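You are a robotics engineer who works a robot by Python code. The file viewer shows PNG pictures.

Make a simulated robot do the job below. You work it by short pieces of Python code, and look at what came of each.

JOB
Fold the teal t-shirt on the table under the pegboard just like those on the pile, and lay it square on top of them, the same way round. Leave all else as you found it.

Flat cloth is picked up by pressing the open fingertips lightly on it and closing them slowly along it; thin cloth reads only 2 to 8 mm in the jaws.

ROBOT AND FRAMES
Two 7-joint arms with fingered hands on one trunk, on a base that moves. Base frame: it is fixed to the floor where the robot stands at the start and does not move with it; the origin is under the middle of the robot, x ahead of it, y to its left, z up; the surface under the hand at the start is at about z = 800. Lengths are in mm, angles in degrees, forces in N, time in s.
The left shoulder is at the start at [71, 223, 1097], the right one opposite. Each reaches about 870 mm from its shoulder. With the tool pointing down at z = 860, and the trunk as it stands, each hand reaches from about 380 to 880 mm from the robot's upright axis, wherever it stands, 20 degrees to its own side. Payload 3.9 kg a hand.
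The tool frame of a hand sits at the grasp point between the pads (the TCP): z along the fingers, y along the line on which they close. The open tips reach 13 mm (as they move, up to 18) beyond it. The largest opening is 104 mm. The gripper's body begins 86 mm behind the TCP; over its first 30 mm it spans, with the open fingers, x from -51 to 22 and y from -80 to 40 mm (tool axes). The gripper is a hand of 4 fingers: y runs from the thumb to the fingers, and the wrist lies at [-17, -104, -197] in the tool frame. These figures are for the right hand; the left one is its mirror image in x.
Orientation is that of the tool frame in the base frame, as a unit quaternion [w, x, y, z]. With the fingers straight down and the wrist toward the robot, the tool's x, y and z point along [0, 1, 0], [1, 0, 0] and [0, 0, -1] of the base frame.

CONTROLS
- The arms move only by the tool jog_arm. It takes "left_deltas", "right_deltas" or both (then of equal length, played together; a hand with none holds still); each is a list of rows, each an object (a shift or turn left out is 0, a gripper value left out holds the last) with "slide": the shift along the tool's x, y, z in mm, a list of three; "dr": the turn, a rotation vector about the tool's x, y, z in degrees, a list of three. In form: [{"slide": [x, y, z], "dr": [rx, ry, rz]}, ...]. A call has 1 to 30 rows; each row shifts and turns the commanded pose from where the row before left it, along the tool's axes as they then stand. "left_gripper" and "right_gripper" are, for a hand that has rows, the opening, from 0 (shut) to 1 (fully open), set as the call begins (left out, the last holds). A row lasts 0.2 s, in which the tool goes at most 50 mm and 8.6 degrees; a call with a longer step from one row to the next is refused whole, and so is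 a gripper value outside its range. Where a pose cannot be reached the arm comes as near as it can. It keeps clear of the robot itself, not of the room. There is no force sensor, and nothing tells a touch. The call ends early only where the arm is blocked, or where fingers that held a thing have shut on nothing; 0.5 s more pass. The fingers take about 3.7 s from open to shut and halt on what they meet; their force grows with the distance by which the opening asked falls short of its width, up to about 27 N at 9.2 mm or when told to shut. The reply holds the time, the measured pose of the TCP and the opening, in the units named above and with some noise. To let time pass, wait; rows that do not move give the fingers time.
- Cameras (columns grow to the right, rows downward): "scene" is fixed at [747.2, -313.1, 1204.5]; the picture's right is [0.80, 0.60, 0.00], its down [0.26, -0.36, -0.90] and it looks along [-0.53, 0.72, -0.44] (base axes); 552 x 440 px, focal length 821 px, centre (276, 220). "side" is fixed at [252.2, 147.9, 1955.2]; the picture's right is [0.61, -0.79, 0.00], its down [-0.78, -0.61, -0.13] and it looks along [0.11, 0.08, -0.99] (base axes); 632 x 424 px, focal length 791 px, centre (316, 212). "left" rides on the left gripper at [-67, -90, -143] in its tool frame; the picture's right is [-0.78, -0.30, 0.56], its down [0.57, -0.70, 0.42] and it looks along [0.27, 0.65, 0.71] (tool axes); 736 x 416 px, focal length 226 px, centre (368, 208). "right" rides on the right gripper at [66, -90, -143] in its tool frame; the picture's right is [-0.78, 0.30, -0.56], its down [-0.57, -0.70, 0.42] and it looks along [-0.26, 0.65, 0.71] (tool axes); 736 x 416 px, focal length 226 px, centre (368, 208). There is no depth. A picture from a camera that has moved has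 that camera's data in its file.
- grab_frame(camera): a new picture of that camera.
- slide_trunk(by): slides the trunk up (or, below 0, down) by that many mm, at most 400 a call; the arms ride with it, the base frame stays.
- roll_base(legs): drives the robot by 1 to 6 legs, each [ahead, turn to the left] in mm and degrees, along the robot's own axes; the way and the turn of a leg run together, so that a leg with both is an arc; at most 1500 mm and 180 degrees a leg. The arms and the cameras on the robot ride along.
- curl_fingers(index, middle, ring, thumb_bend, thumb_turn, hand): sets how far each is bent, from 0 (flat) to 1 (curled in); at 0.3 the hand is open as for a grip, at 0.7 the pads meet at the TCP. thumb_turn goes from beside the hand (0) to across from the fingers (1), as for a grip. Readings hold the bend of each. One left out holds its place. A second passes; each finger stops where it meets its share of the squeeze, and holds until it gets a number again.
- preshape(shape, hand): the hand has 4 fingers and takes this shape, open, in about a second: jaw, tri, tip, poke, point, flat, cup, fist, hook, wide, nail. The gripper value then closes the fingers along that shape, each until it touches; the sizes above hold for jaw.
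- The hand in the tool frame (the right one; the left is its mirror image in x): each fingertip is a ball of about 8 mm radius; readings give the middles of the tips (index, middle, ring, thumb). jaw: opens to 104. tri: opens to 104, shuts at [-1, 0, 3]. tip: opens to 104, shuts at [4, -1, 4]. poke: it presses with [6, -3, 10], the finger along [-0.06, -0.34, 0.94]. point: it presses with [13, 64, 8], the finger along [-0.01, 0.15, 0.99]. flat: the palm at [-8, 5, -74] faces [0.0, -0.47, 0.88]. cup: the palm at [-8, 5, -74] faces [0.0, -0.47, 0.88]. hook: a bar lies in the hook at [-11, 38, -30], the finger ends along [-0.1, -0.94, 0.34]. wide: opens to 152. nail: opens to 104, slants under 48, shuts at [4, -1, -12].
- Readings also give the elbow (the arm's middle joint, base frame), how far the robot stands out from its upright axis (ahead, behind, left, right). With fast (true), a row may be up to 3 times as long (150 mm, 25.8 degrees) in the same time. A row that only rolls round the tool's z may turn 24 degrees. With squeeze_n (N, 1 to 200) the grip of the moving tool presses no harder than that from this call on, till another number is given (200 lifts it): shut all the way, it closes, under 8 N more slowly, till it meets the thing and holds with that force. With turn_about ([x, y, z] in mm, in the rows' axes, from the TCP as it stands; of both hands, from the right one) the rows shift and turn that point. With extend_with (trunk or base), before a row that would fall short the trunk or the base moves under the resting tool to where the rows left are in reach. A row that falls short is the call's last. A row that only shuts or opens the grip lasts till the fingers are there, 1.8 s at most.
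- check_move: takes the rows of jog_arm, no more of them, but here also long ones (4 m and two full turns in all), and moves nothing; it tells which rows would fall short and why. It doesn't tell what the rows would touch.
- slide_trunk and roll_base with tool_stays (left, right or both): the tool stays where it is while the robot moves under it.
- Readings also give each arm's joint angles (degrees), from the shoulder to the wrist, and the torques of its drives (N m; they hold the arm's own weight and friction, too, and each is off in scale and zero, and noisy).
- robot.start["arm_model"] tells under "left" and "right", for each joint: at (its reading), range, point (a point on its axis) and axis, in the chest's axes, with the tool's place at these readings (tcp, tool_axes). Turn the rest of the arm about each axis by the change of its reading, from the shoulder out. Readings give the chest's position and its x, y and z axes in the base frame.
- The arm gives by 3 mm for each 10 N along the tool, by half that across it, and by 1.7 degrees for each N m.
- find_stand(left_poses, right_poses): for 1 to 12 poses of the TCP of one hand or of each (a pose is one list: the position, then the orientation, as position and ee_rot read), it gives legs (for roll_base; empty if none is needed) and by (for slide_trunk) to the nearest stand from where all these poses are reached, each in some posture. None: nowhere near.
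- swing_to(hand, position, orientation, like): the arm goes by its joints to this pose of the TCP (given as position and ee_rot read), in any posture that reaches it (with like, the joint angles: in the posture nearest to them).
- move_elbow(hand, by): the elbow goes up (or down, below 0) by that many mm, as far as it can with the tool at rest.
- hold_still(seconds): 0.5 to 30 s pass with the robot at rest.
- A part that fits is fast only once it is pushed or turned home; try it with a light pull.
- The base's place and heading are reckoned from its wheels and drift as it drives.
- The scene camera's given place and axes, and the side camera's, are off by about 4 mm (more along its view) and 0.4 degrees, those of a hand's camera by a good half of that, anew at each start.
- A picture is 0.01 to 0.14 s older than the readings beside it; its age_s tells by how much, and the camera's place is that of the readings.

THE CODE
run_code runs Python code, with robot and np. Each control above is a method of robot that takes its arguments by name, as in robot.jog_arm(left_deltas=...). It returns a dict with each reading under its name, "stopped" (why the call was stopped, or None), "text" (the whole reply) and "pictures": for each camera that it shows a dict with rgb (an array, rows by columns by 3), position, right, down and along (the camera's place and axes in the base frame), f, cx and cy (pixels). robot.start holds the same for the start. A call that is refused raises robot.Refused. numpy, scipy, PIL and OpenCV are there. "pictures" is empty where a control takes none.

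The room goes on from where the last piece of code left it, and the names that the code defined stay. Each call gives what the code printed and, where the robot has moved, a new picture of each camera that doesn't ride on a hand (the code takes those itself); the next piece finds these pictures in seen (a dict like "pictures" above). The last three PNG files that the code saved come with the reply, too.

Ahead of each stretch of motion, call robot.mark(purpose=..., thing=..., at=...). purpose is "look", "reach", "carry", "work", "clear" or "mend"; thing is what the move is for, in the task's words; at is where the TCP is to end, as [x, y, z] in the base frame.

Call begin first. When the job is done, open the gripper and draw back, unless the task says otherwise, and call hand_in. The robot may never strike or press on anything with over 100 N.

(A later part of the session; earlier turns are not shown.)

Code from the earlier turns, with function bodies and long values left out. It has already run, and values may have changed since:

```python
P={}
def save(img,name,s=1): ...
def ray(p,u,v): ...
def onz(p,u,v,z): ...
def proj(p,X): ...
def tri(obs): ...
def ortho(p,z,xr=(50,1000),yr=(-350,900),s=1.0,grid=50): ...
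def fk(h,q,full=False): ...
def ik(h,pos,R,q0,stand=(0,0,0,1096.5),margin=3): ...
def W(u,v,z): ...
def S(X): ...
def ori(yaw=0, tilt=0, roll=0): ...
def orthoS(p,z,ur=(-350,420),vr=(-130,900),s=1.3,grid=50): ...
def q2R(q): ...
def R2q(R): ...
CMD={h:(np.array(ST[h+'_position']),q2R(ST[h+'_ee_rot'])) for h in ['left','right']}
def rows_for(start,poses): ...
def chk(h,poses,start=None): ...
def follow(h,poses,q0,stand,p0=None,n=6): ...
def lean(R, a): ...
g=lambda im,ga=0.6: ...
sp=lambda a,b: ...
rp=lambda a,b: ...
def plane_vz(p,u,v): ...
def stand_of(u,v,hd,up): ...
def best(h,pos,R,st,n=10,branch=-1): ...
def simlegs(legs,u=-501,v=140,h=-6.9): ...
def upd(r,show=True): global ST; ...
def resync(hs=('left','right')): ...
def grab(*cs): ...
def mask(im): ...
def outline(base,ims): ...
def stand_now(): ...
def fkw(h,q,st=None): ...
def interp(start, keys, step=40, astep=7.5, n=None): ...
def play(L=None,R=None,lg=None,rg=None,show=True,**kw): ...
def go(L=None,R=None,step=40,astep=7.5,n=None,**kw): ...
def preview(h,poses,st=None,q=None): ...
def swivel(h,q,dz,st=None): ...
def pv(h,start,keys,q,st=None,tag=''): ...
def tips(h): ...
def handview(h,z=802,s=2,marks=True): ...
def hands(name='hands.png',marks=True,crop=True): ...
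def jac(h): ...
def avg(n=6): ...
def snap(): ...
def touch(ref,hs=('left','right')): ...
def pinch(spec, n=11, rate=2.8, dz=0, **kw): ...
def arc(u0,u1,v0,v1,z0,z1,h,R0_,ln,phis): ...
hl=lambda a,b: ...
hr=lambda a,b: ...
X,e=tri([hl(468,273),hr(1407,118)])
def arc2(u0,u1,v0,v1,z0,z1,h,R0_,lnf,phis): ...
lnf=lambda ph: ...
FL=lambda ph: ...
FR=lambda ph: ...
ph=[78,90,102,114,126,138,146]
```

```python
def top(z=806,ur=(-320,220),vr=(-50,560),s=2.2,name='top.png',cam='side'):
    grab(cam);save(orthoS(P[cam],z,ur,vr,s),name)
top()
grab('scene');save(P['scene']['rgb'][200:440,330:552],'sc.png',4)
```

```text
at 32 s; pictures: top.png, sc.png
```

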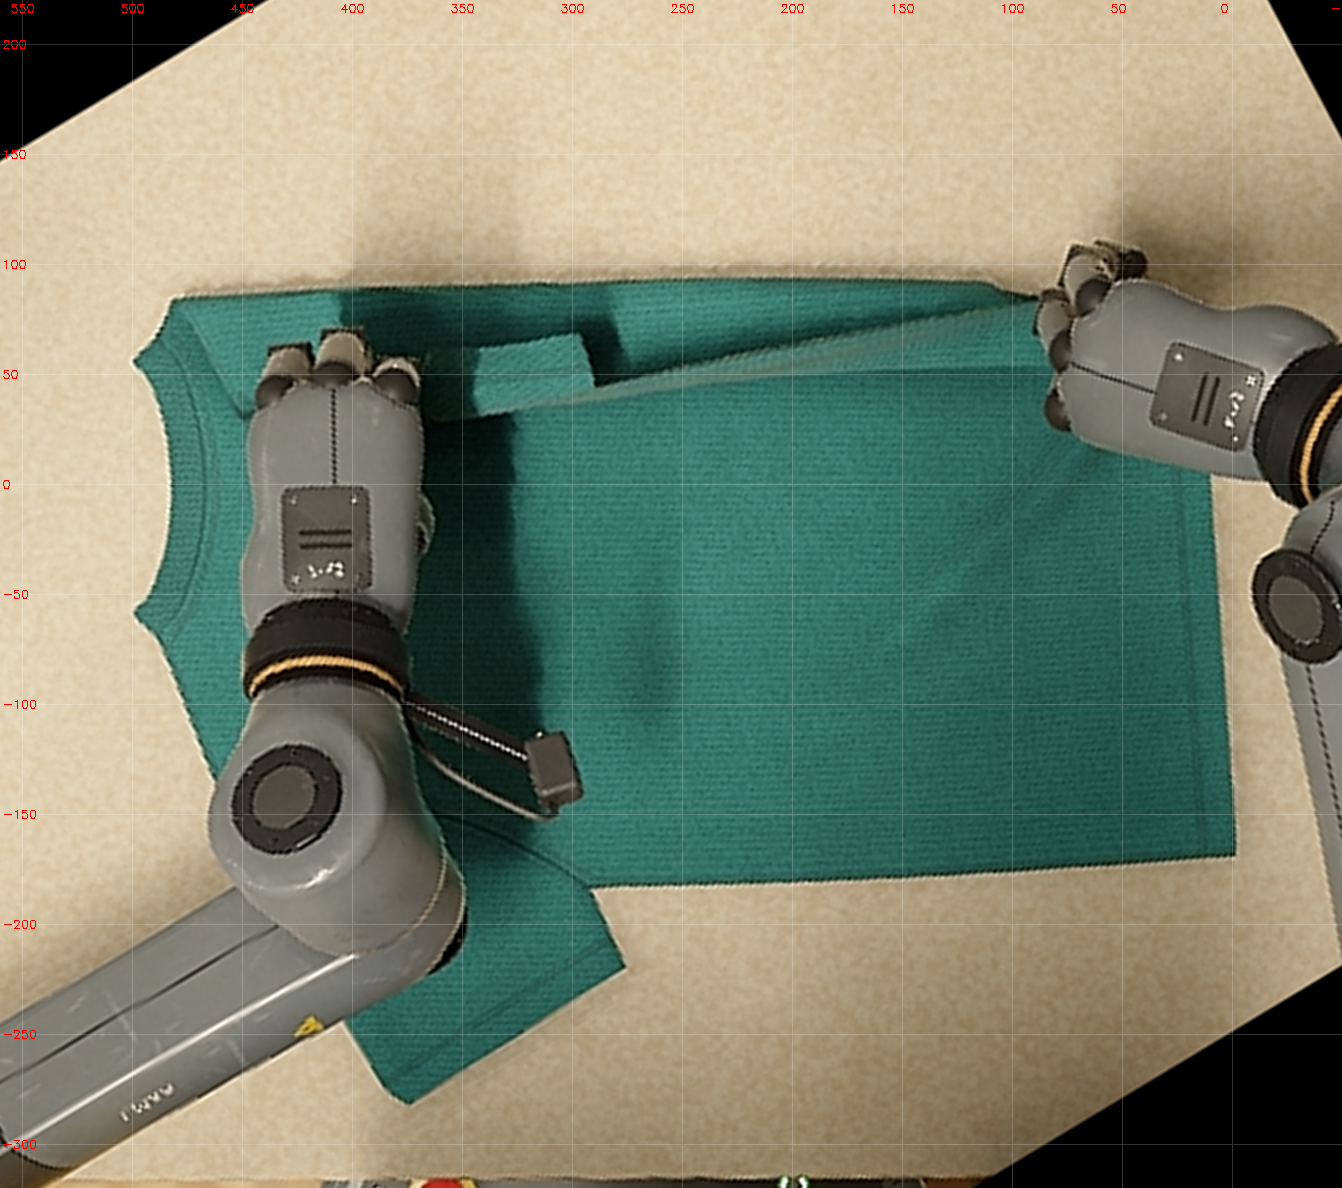

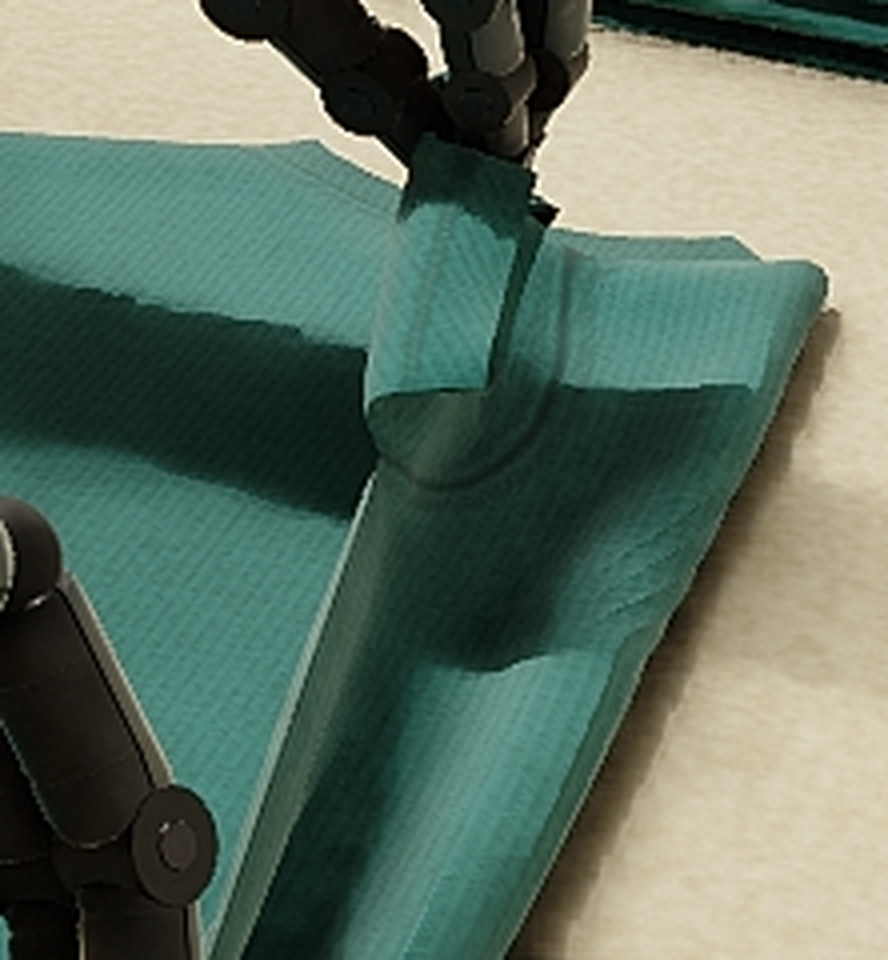

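```python
go(L=[(W(14,357,860),lean(ori(),35)),(W(8,357,834),lean(ori(),37))],R=[(W(58,51,843),lean(ori(80),35)),(W(60,50,828),lean(ori(80),37))],step=10)
top()
grab('scene');save(P['scene']['rgb'][200:440,300:552],'sc.png',4)
hands(marks=False)
```

```text
t 33.5 stopped None
left uvz [  8.  357.4 833.5] open 0.0 q [7.2, 36.1, -56.4, 112.7, -48.7, -58.8, 85.6] elbow [-398.  650.  924.]
right uvz [ 60.4  48.8 827.5] open 0.0 q [-0.7, 26.7, -0.9, 115.9, 57.3, -64.6, -79.0] elbow [-402.  -76.  909.]
at 35 s; pictures: scene, side, top.png, sc.png, hands.png
```

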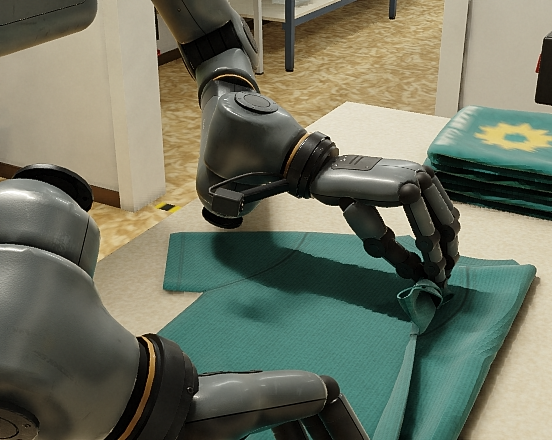

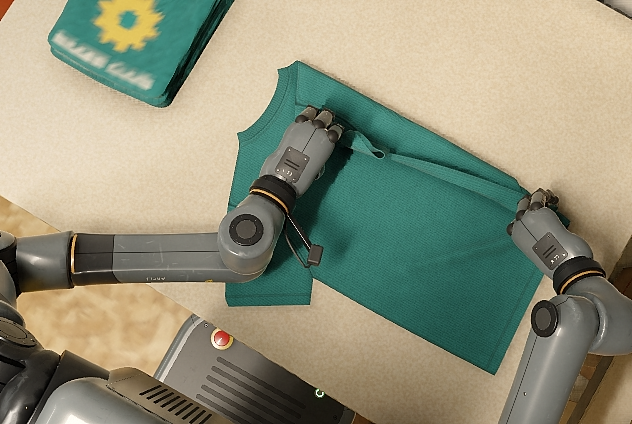

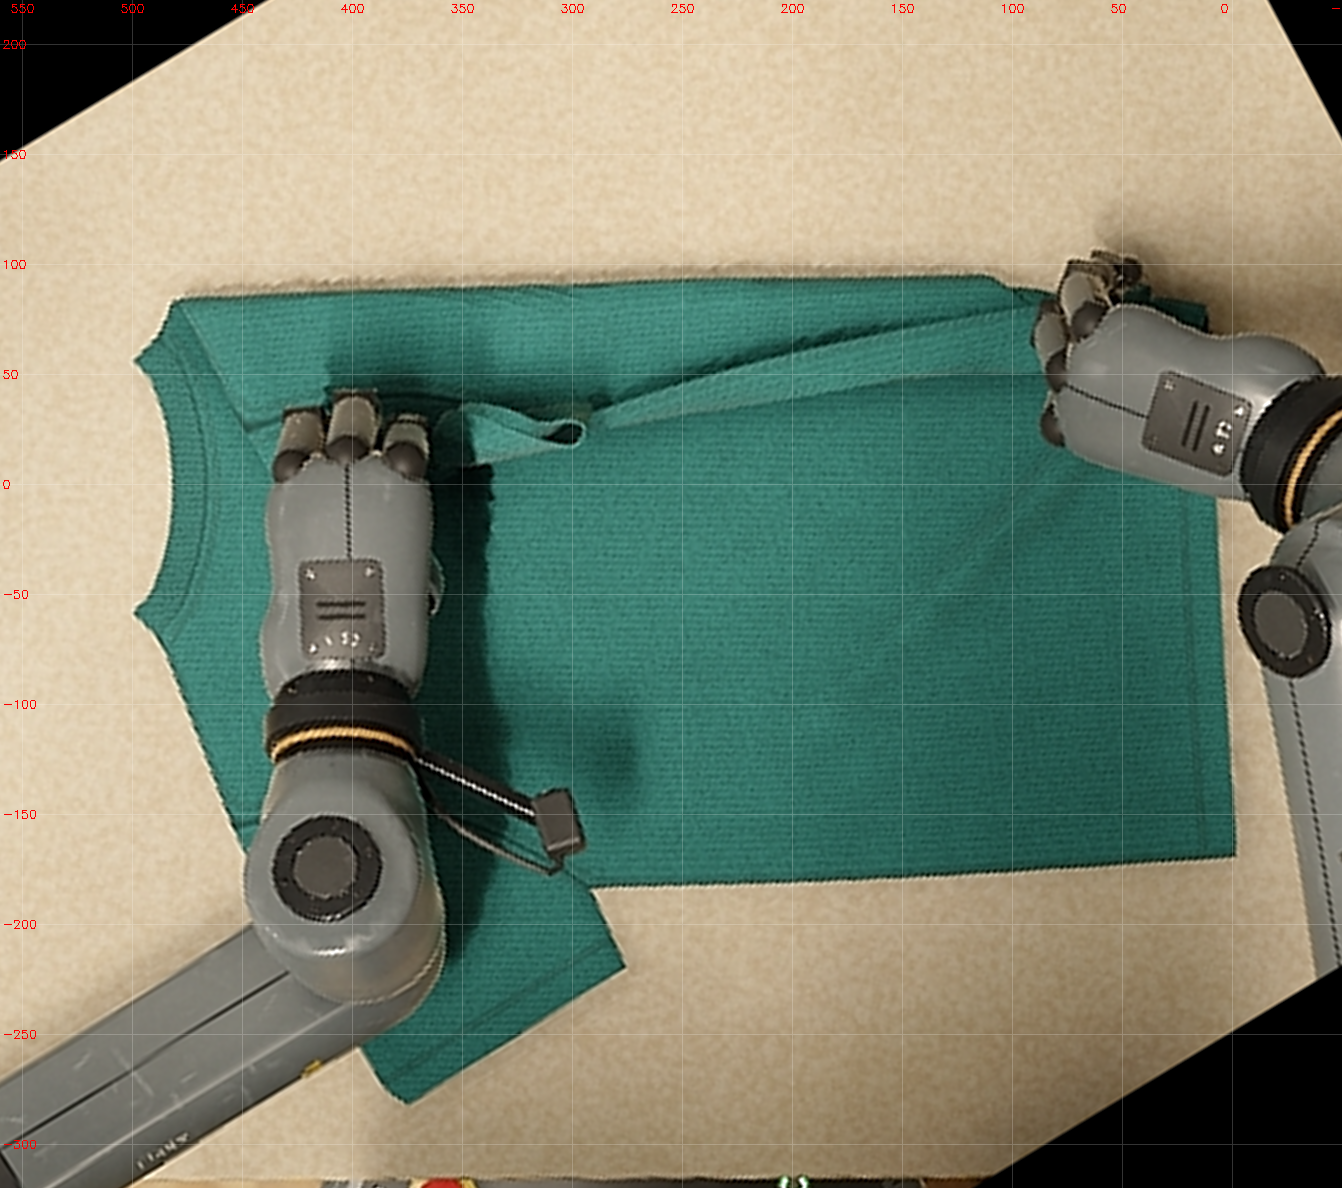

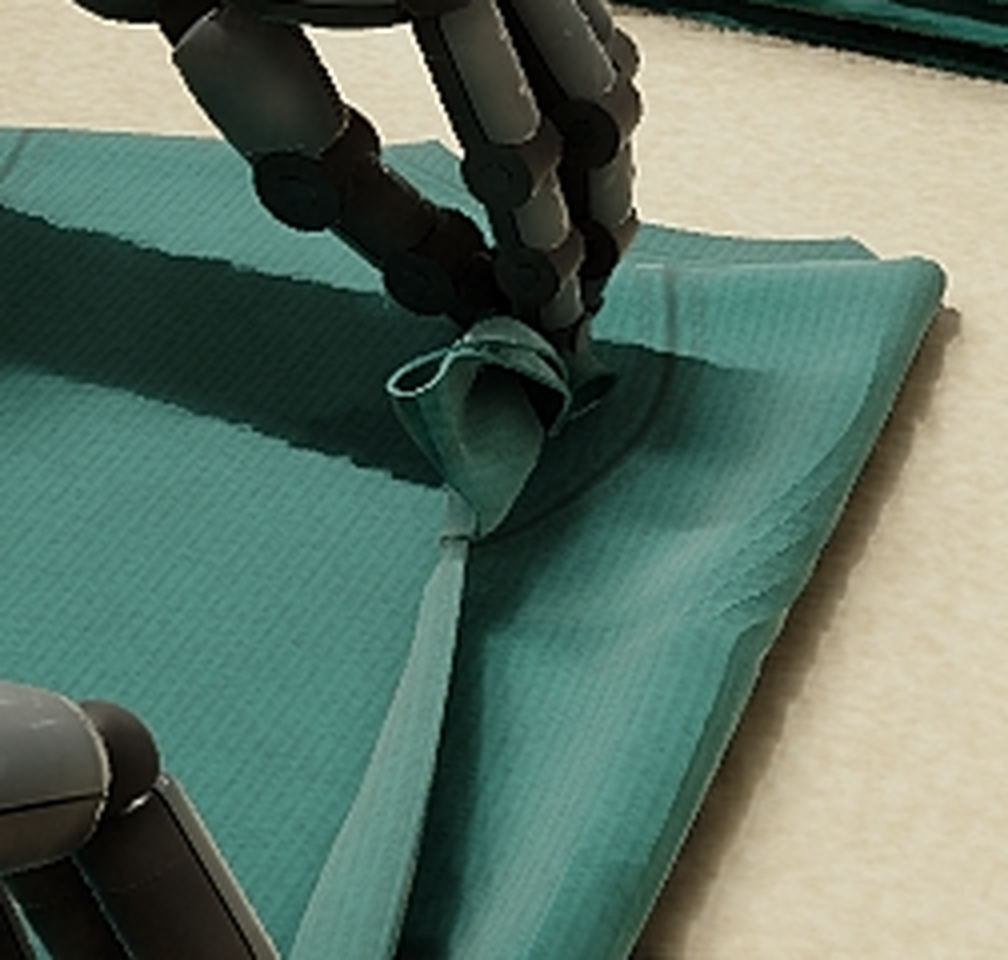

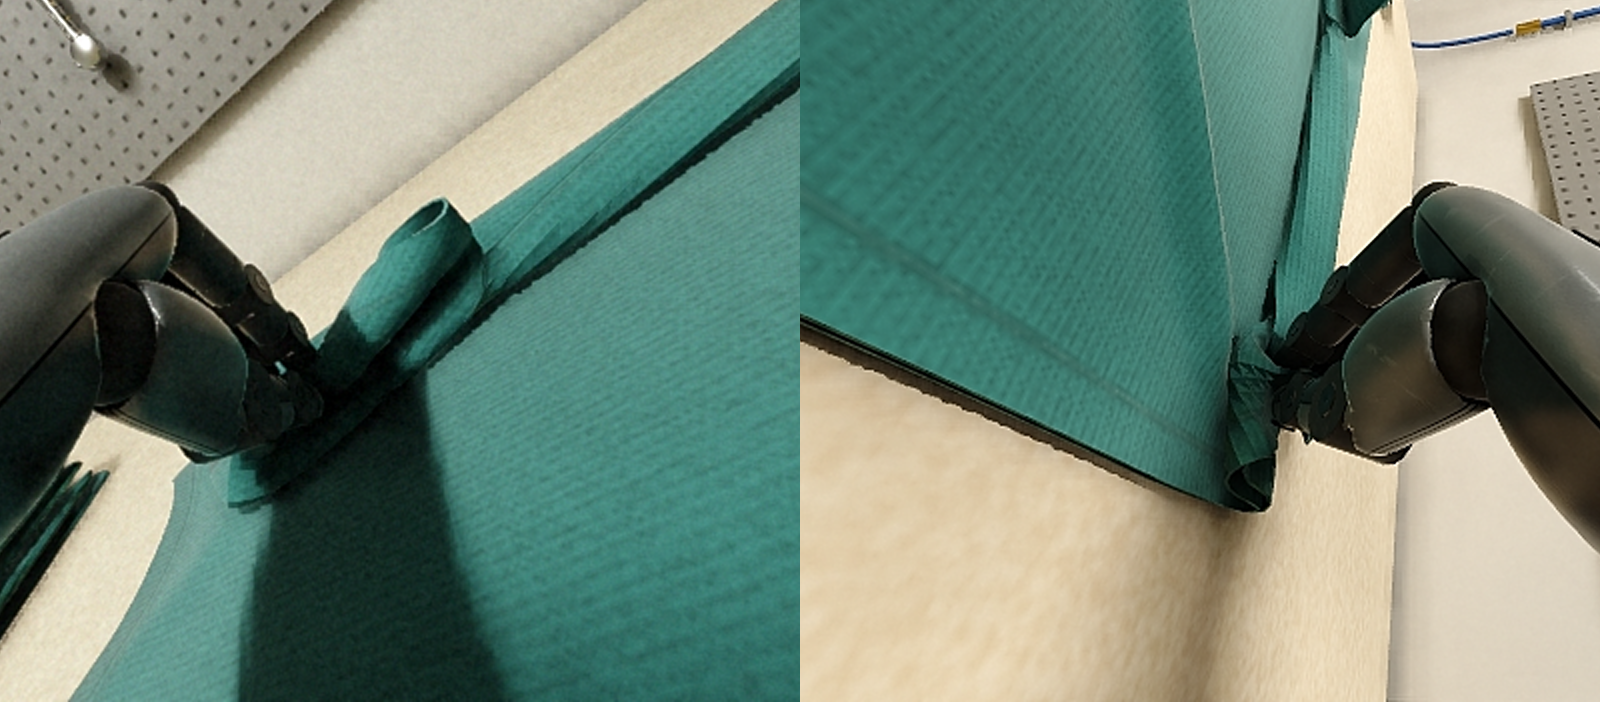

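```python
robot.mark(purpose='clear',thing='teal t-shirt, far side',at=W(-20,357,840).tolist())
go(L=[(W(-16,357,836),lean(ori(),30))],R=[(W(54,32,830),lean(ori(80),32))],n=8,lg=0.45,rg=0.5)
top()
grab('scene');save(P['scene']['rgb'][200:440,300:552],'sc.png',4)
hands(marks=False)
```

```text
t 37.2 stopped None
left uvz [-15.7 356.5 835.5] open 46.5 q [5.8, 36.5, -56.4, 119.2, -39.9, -63.6, 77.6] elbow [-404.  652.  923.]
right uvz [ 54.7  30.1 829.1] open 52.1 q [0.7, 29.3, 1.2, 114.6, 60.9, -69.2, -76.9] elbow [-394.  -88.  916.]
at 38 s; pictures: scene, side, top.png, sc.png, hands.png
```

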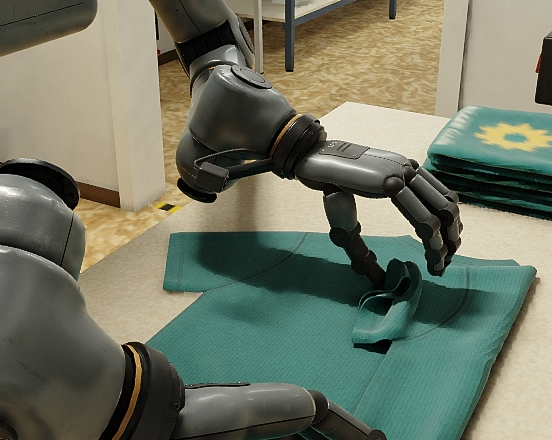

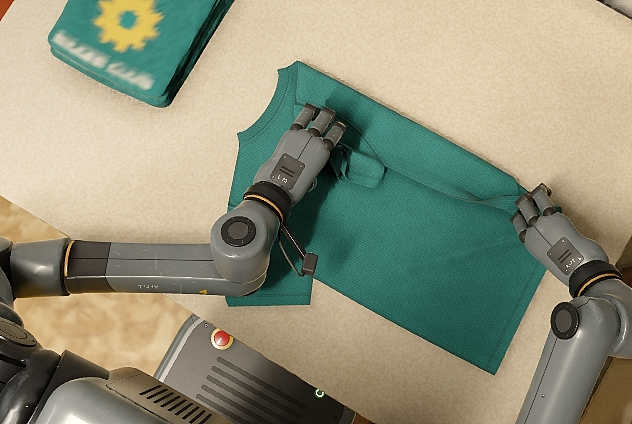

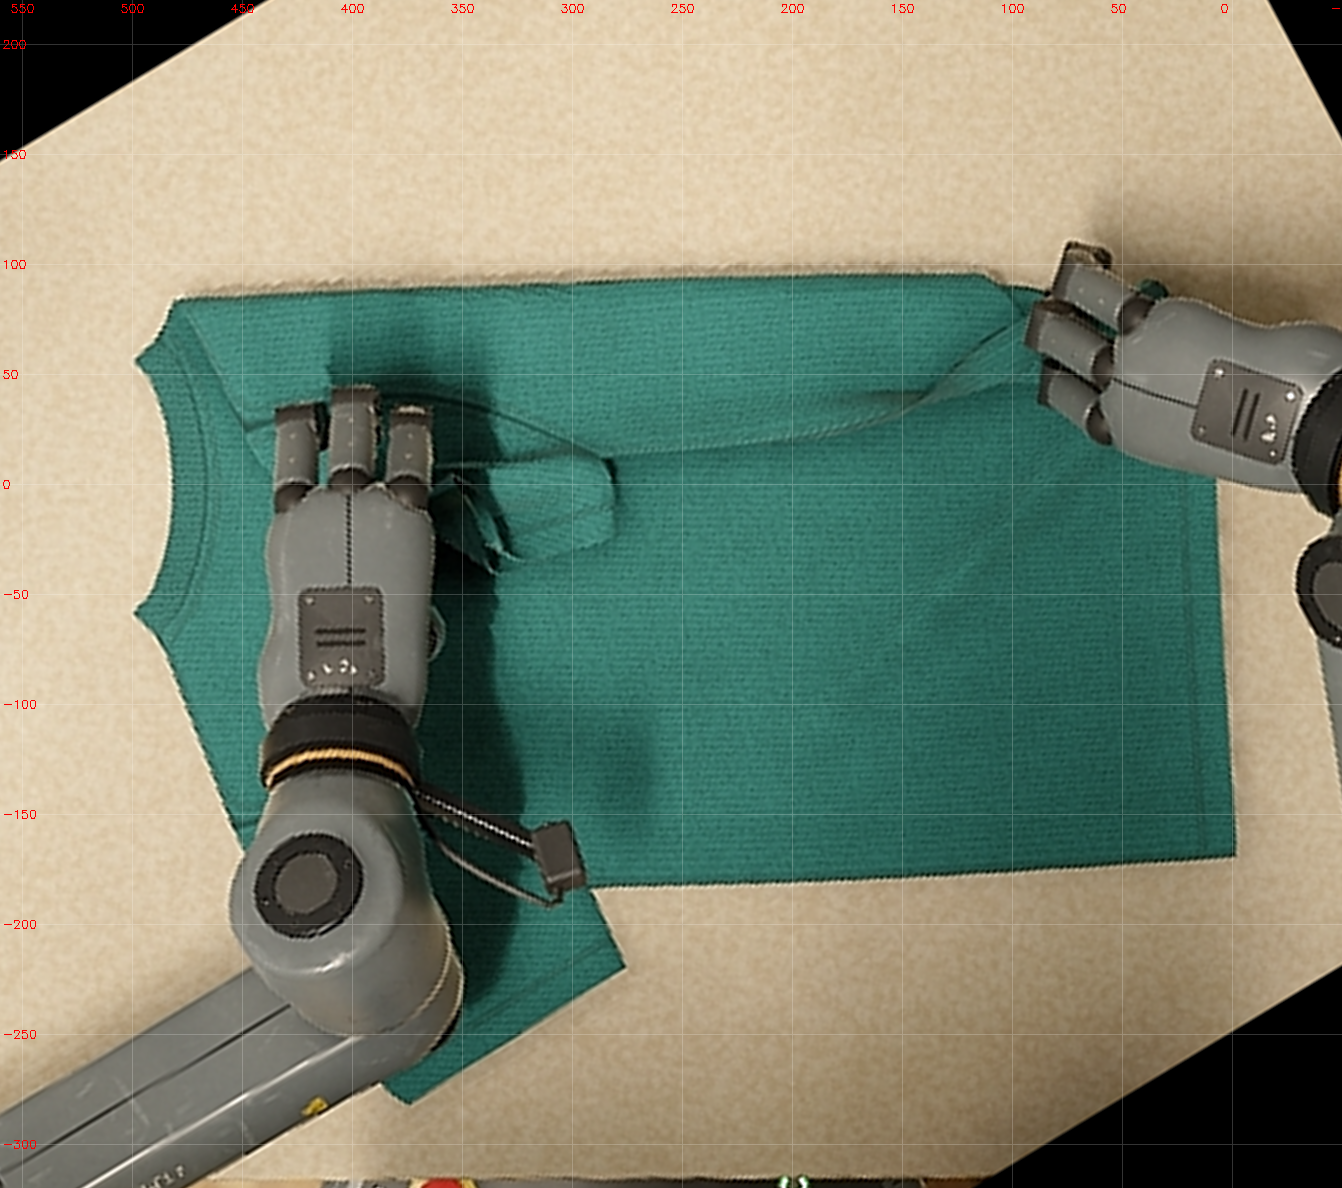

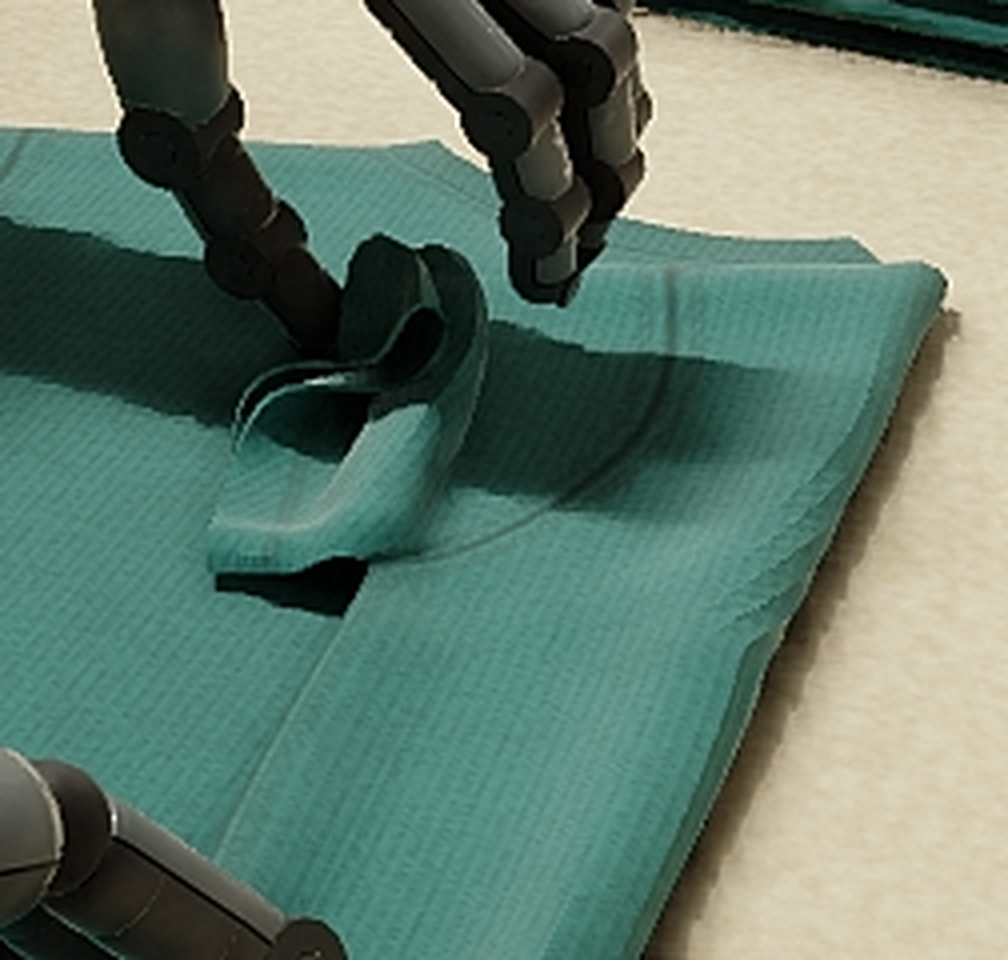

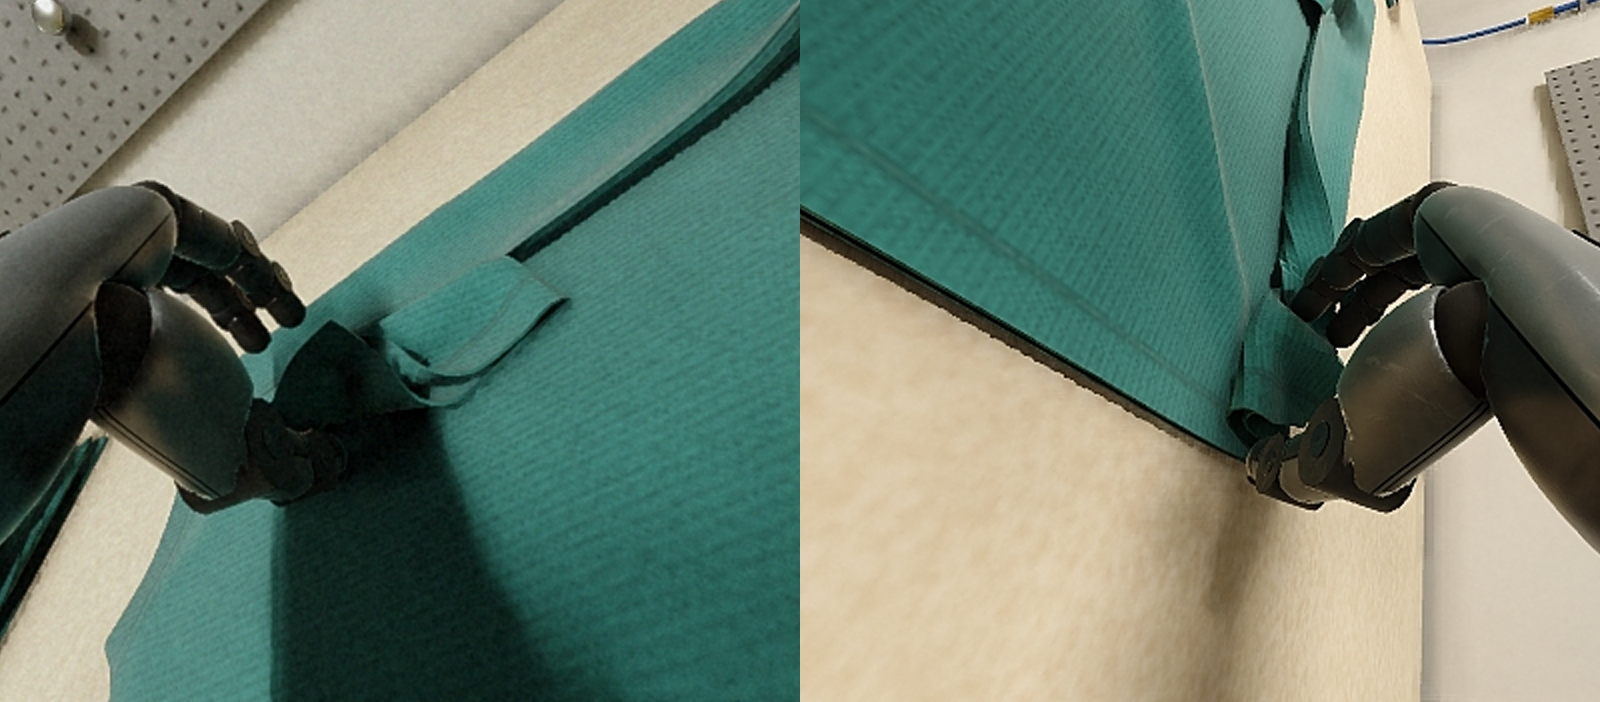

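```python
robot.mark(purpose='clear',thing='teal t-shirt, far sleeve',at=W(-100,357,850).tolist())
keys=[(W(-55,357,833),lean(ori(),18)),(W(-100,360,838),lean(ori(),8))]
print(preview('left',interp(CMD['left'],keys,20,5)))
go(L=keys,step=20,astep=5)
grab('scene','right');save(P['scene']['rgb'][200:440,250:552],'sc.png',4)
save(g(P['right']['rgb'][130:350,260:460],0.65),'r.png',5)
top()
print(S(tips('right')).round())
```

```text
([[-407, 653, 924, 0], [-408, 653, 924, 0], [-410, 653, 924, 0], [-413, 653, 923, 0], [-417, 653, 923, 0]], array([  3.50662965,  36.76059574, -55.9499536 , 135.38025495,
       -17.27835758, -83.98858963,  63.09628073]))
t 38.9 stopped None
left uvz [-100.   360.   837.7] open 46.5 q [3.7, 37.0, -56.4, 135.4, -17.9, -84.0, 63.8] elbow [-416.  654.  923.]
right uvz [ 54.7  30.3 829.1] open 52.1 q [0.7, 29.3, 1.2, 114.6, 60.9, -69.3, -76.8] elbow [-394.  -88.  915.]
[[ 54.  66. 823.]
 [ 72.  62. 835.]
 [ 86.  58. 849.]
 [ 51.  -4. 823.]]
at 39 s; pictures: scene, side, sc.png, r.png, top.png
```

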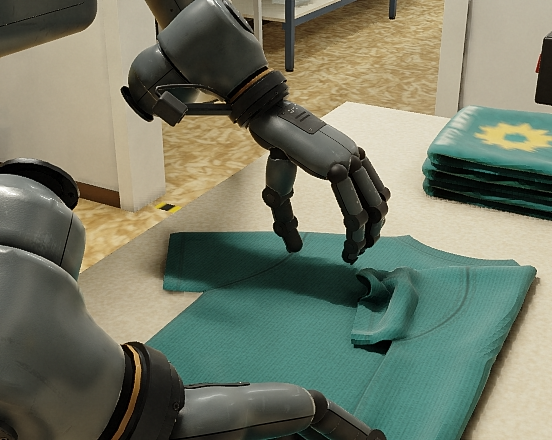

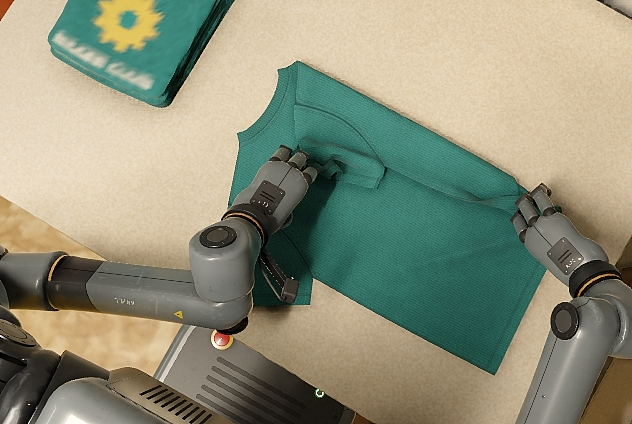

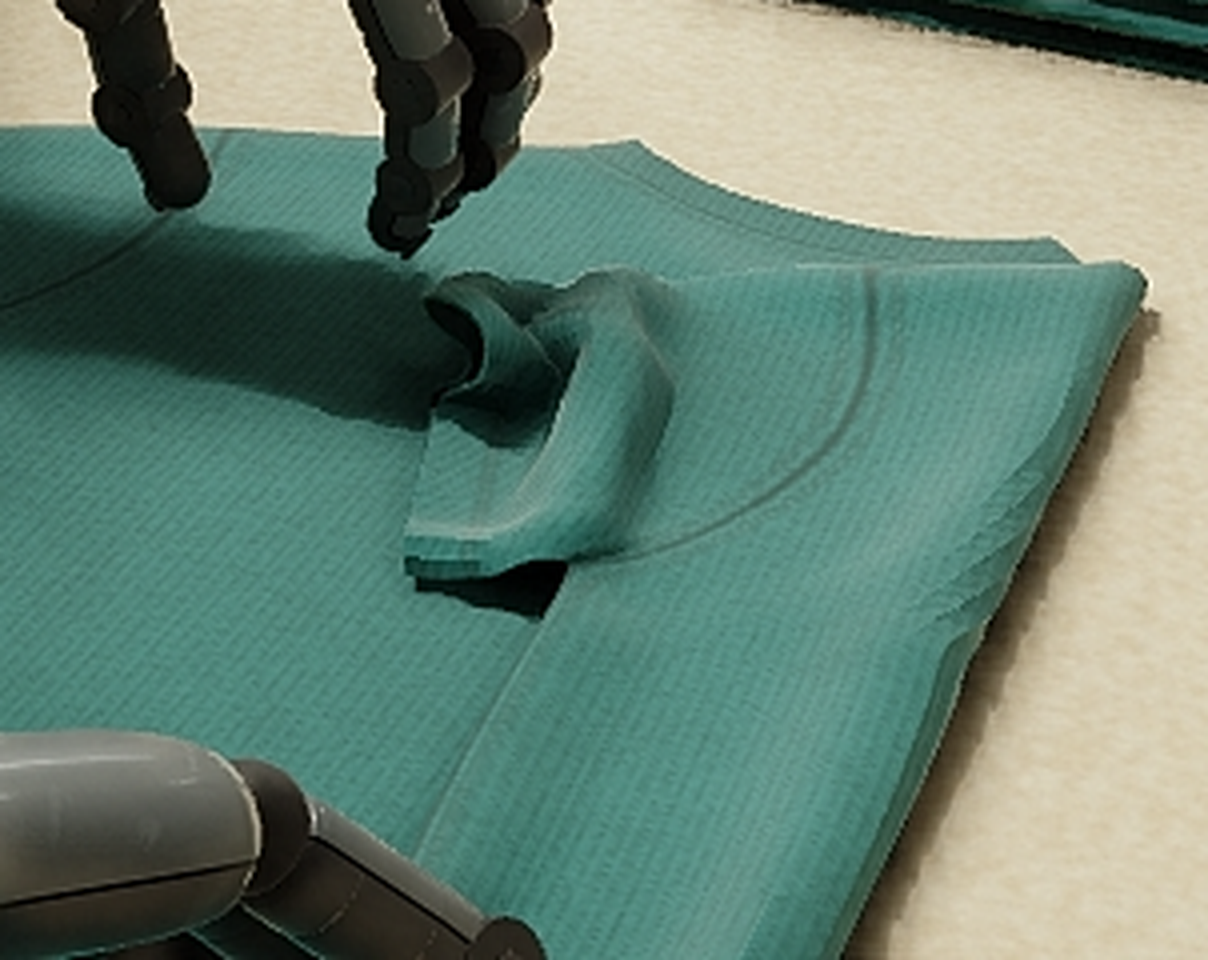

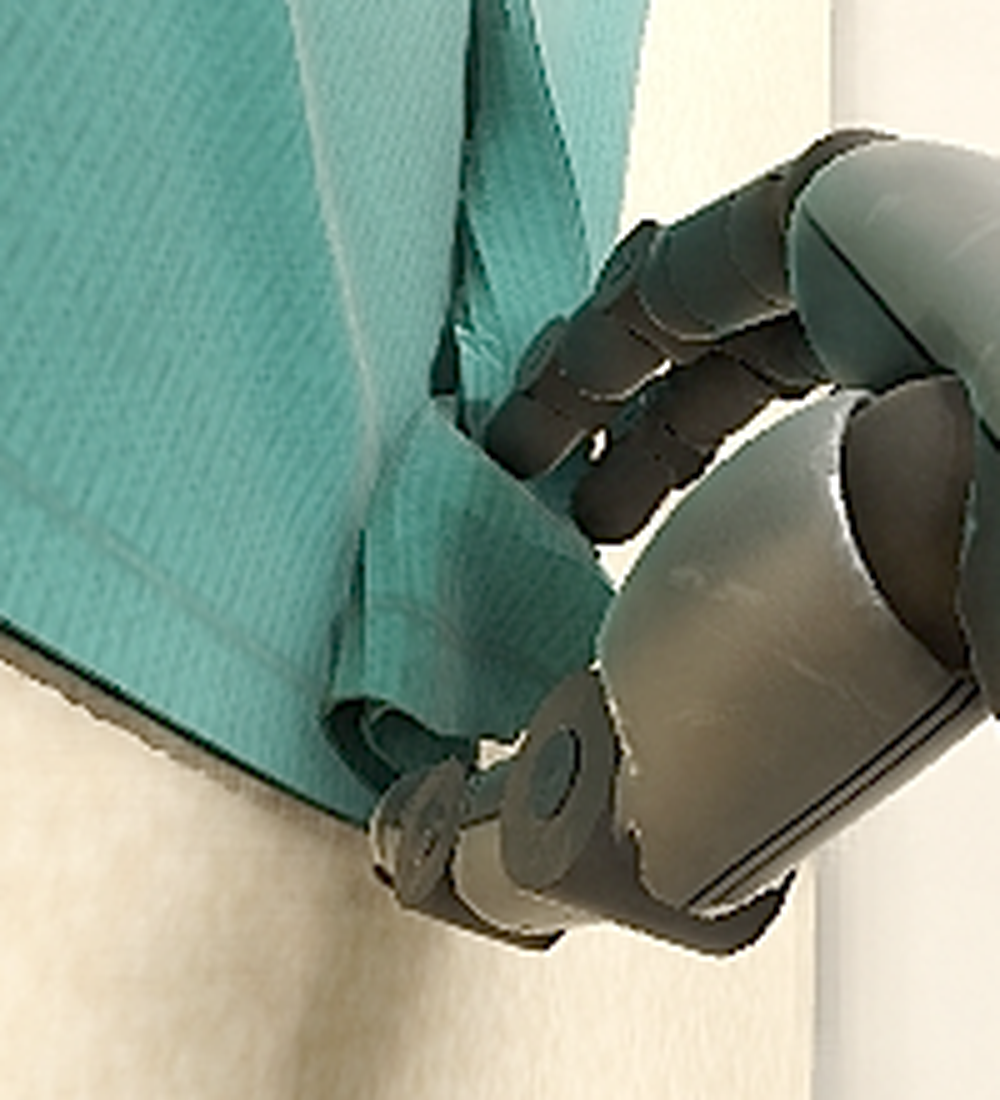

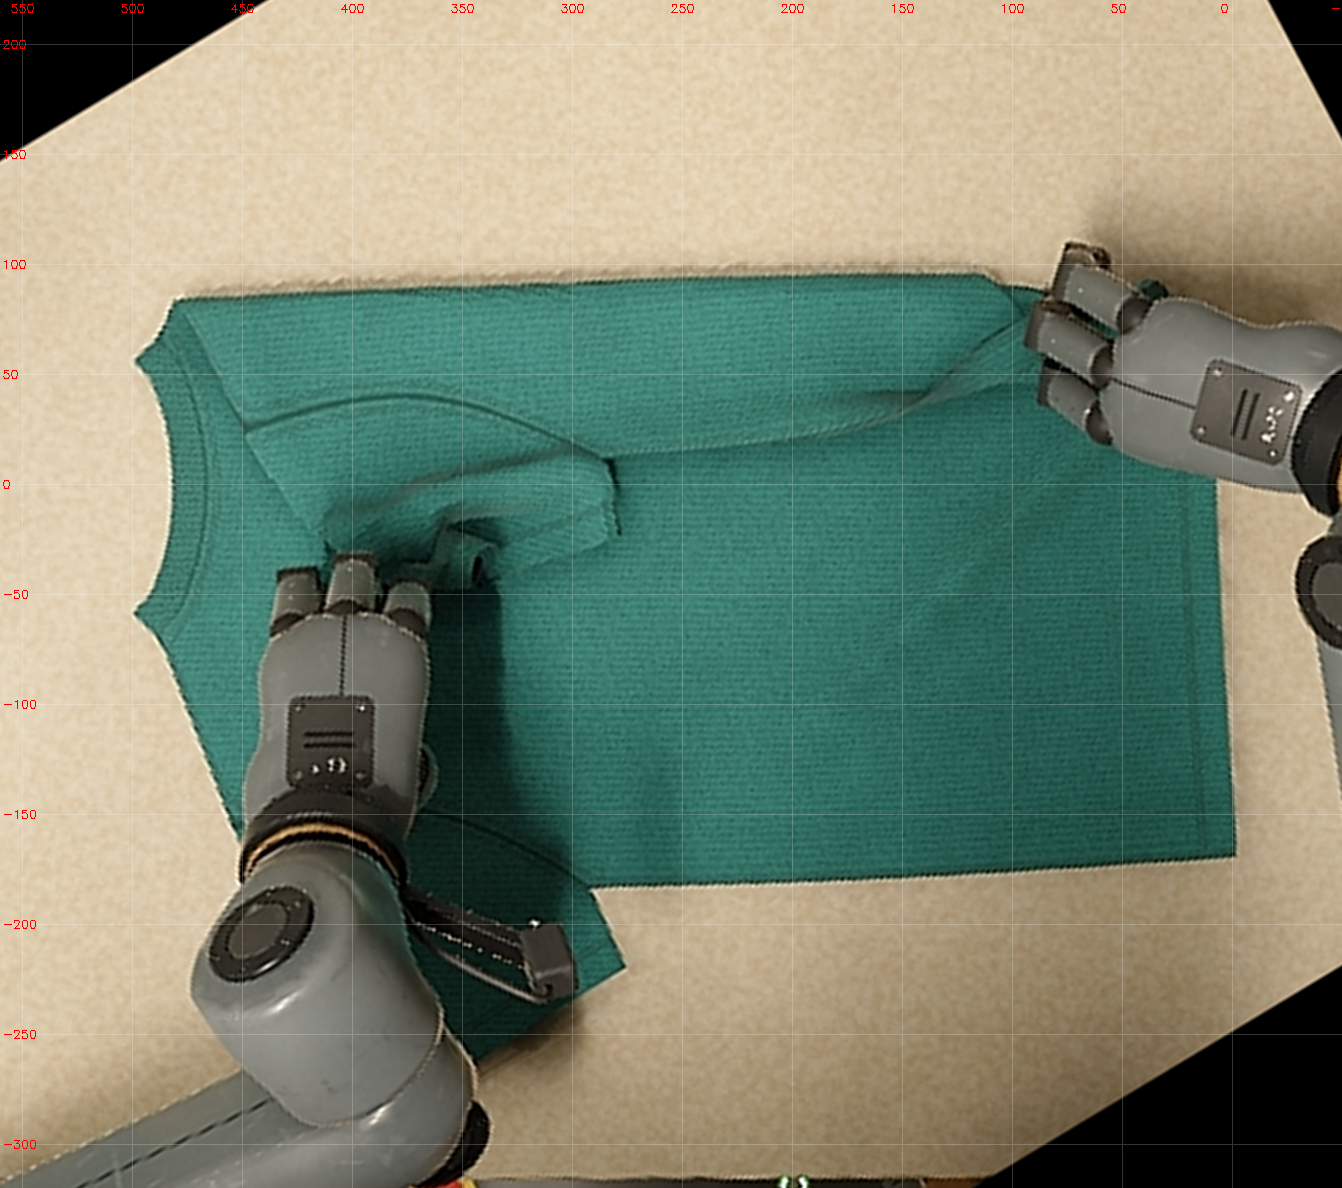

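```python
grab('left','right','scene','side')
save(g(P['left']['rgb'][110:330,320:560],0.6),'l.png',5)
save(g(P['right']['rgb'][0:140,260:480],0.7),'r.png',5)
save(g(P['side']['rgb'][120:210,280:400],0.7),'s.png',9)
print(S(tips('left')).round())
```

```text
[[ -69.  350.  838.]
 [ -69.  371.  838.]
 [ -69.  392.  842.]
 [-131.  359.  830.]]
at 39 s; pictures: l.png, r.png, s.png
```

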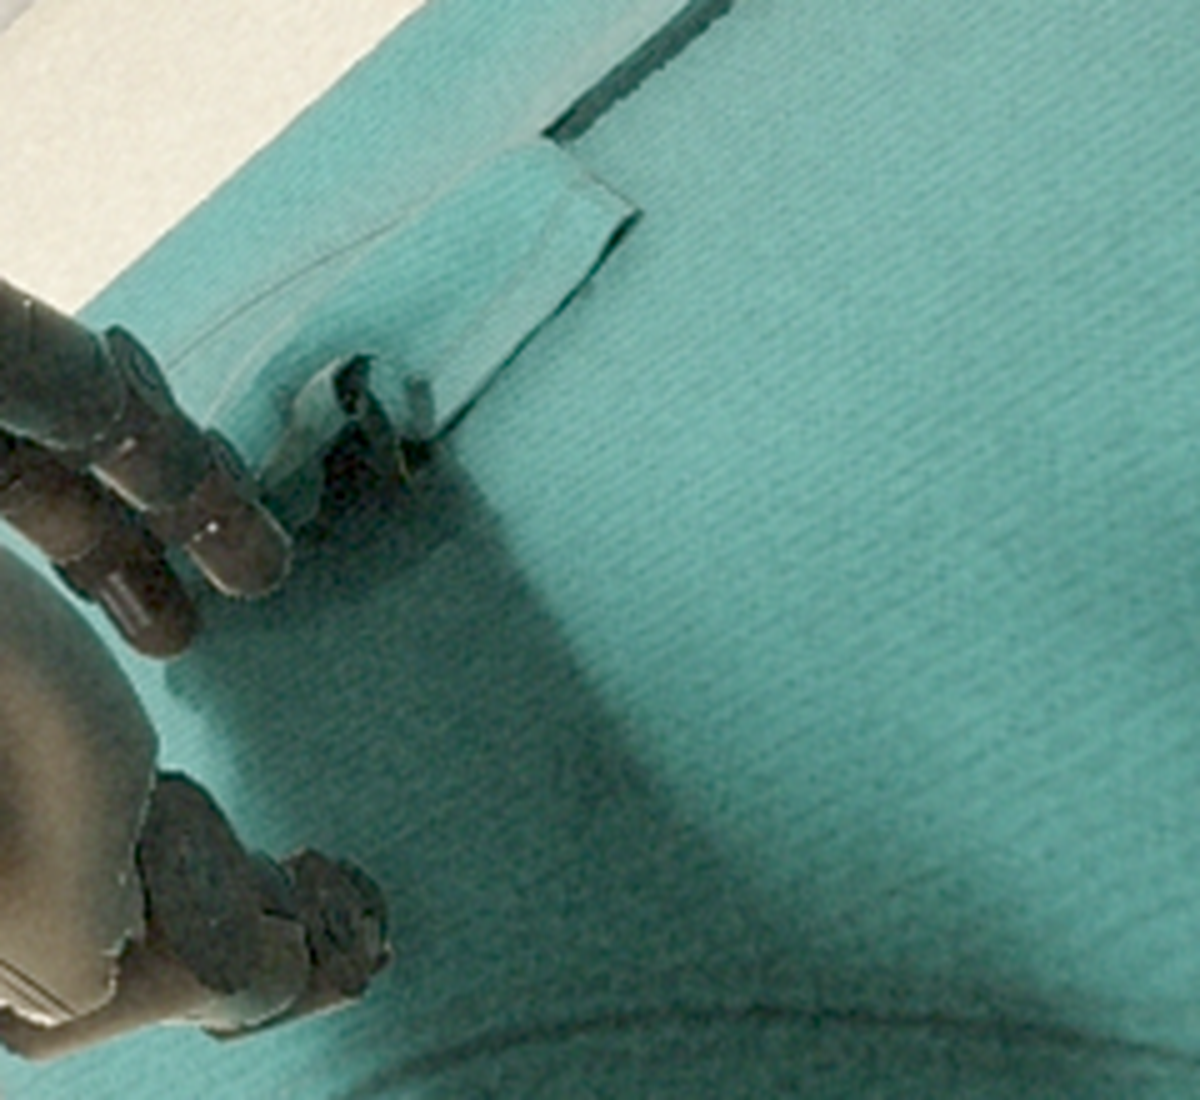

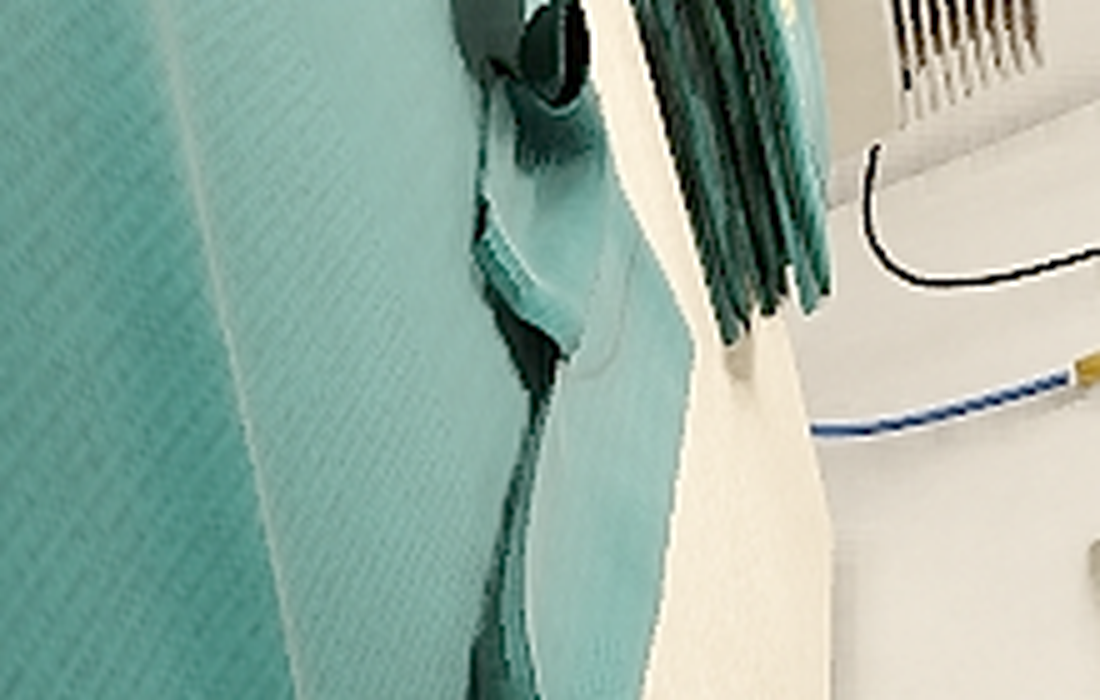

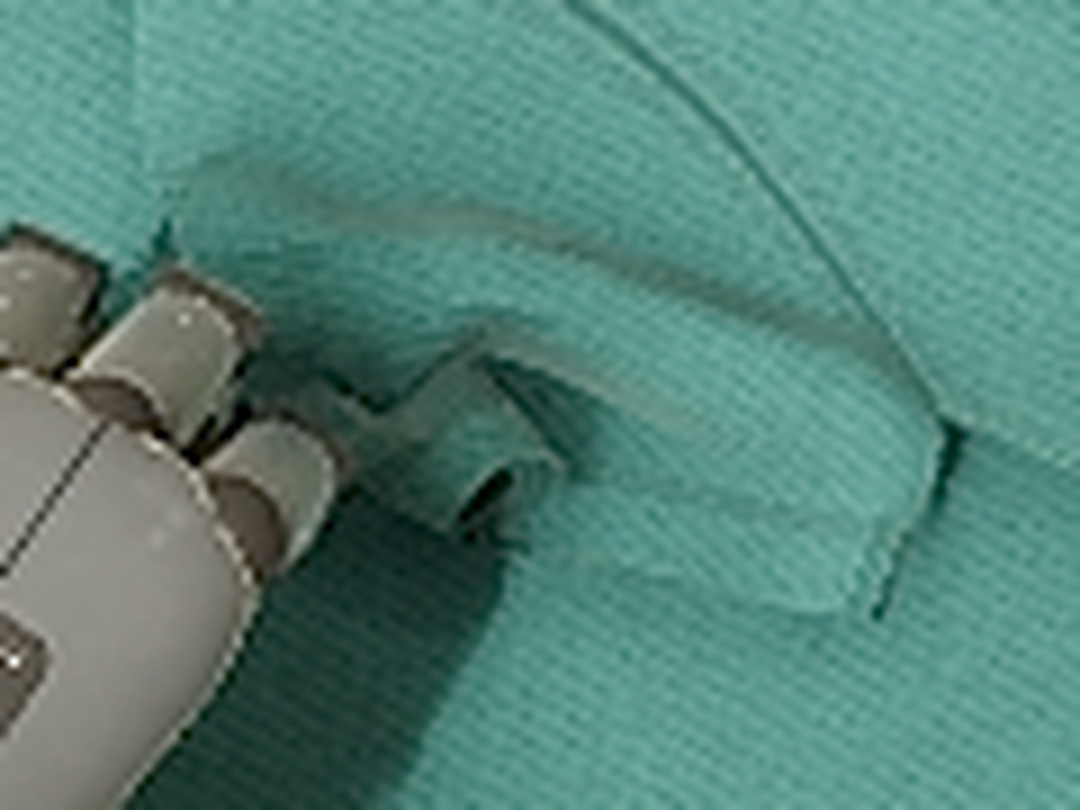

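```python
keys=[(W(52,28,865),lean(ori(72),22)),(W(50,15,885),ori(35)),(W(55,10,885),ori(10))]
print(preview('right',interp(CMD['right'],keys,25,7)))
```

```text
([[-381, -90, 919, 0], [-368, -92, 923, 0], [-365, -88, 922, 0], [-361, -85, 921, 0], [-357, -81, 920, 0], [-352, -78, 919, 0], [-346, -74, 919, 0], [-340, -71, 920, 0], [-341, -65, 917, 0], [-344, -59, 913, 0], [-346, -52, 909, 0], [-347, -45, 906, 0]], array([  9.96783079,  21.08027876,  -1.39454179, 117.74834432,
        21.22751731, -87.78482197,   6.67890418]))
at 39 s; pictures: none, as the robot has not moved
```

```python
robot.mark(purpose='mend',thing='teal t-shirt, far hem corner',at=W(55,10,885).tolist())
go(R=keys,step=25,astep=7.5,rg=0.4)
grab('right','side','left')
save(g(P['right']['rgb'][100:380,220:500],0.7),'r.png',4)
top(ur=(-100,160),vr=(-50,250),s=4)
save(g(P['left']['rgb'][0:200,480:736],0.7),'l.png',4)
```

```text
t 41.5 stopped None
left uvz [-99.8 360.  837.7] open 46.5 q [3.8, 36.9, -56.4, 135.3, -17.9, -84.1, 63.7] elbow [-415.  653.  922.]
right uvz [ 55.8   8.8 885.2] open 41.2 q [9.5, 22.1, -1.8, 118.1, 21.5, -87.0, 7.4] elbow [-348.  -49.  907.]
at 42 s; pictures: scene, side, r.png, top.png, l.png
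```

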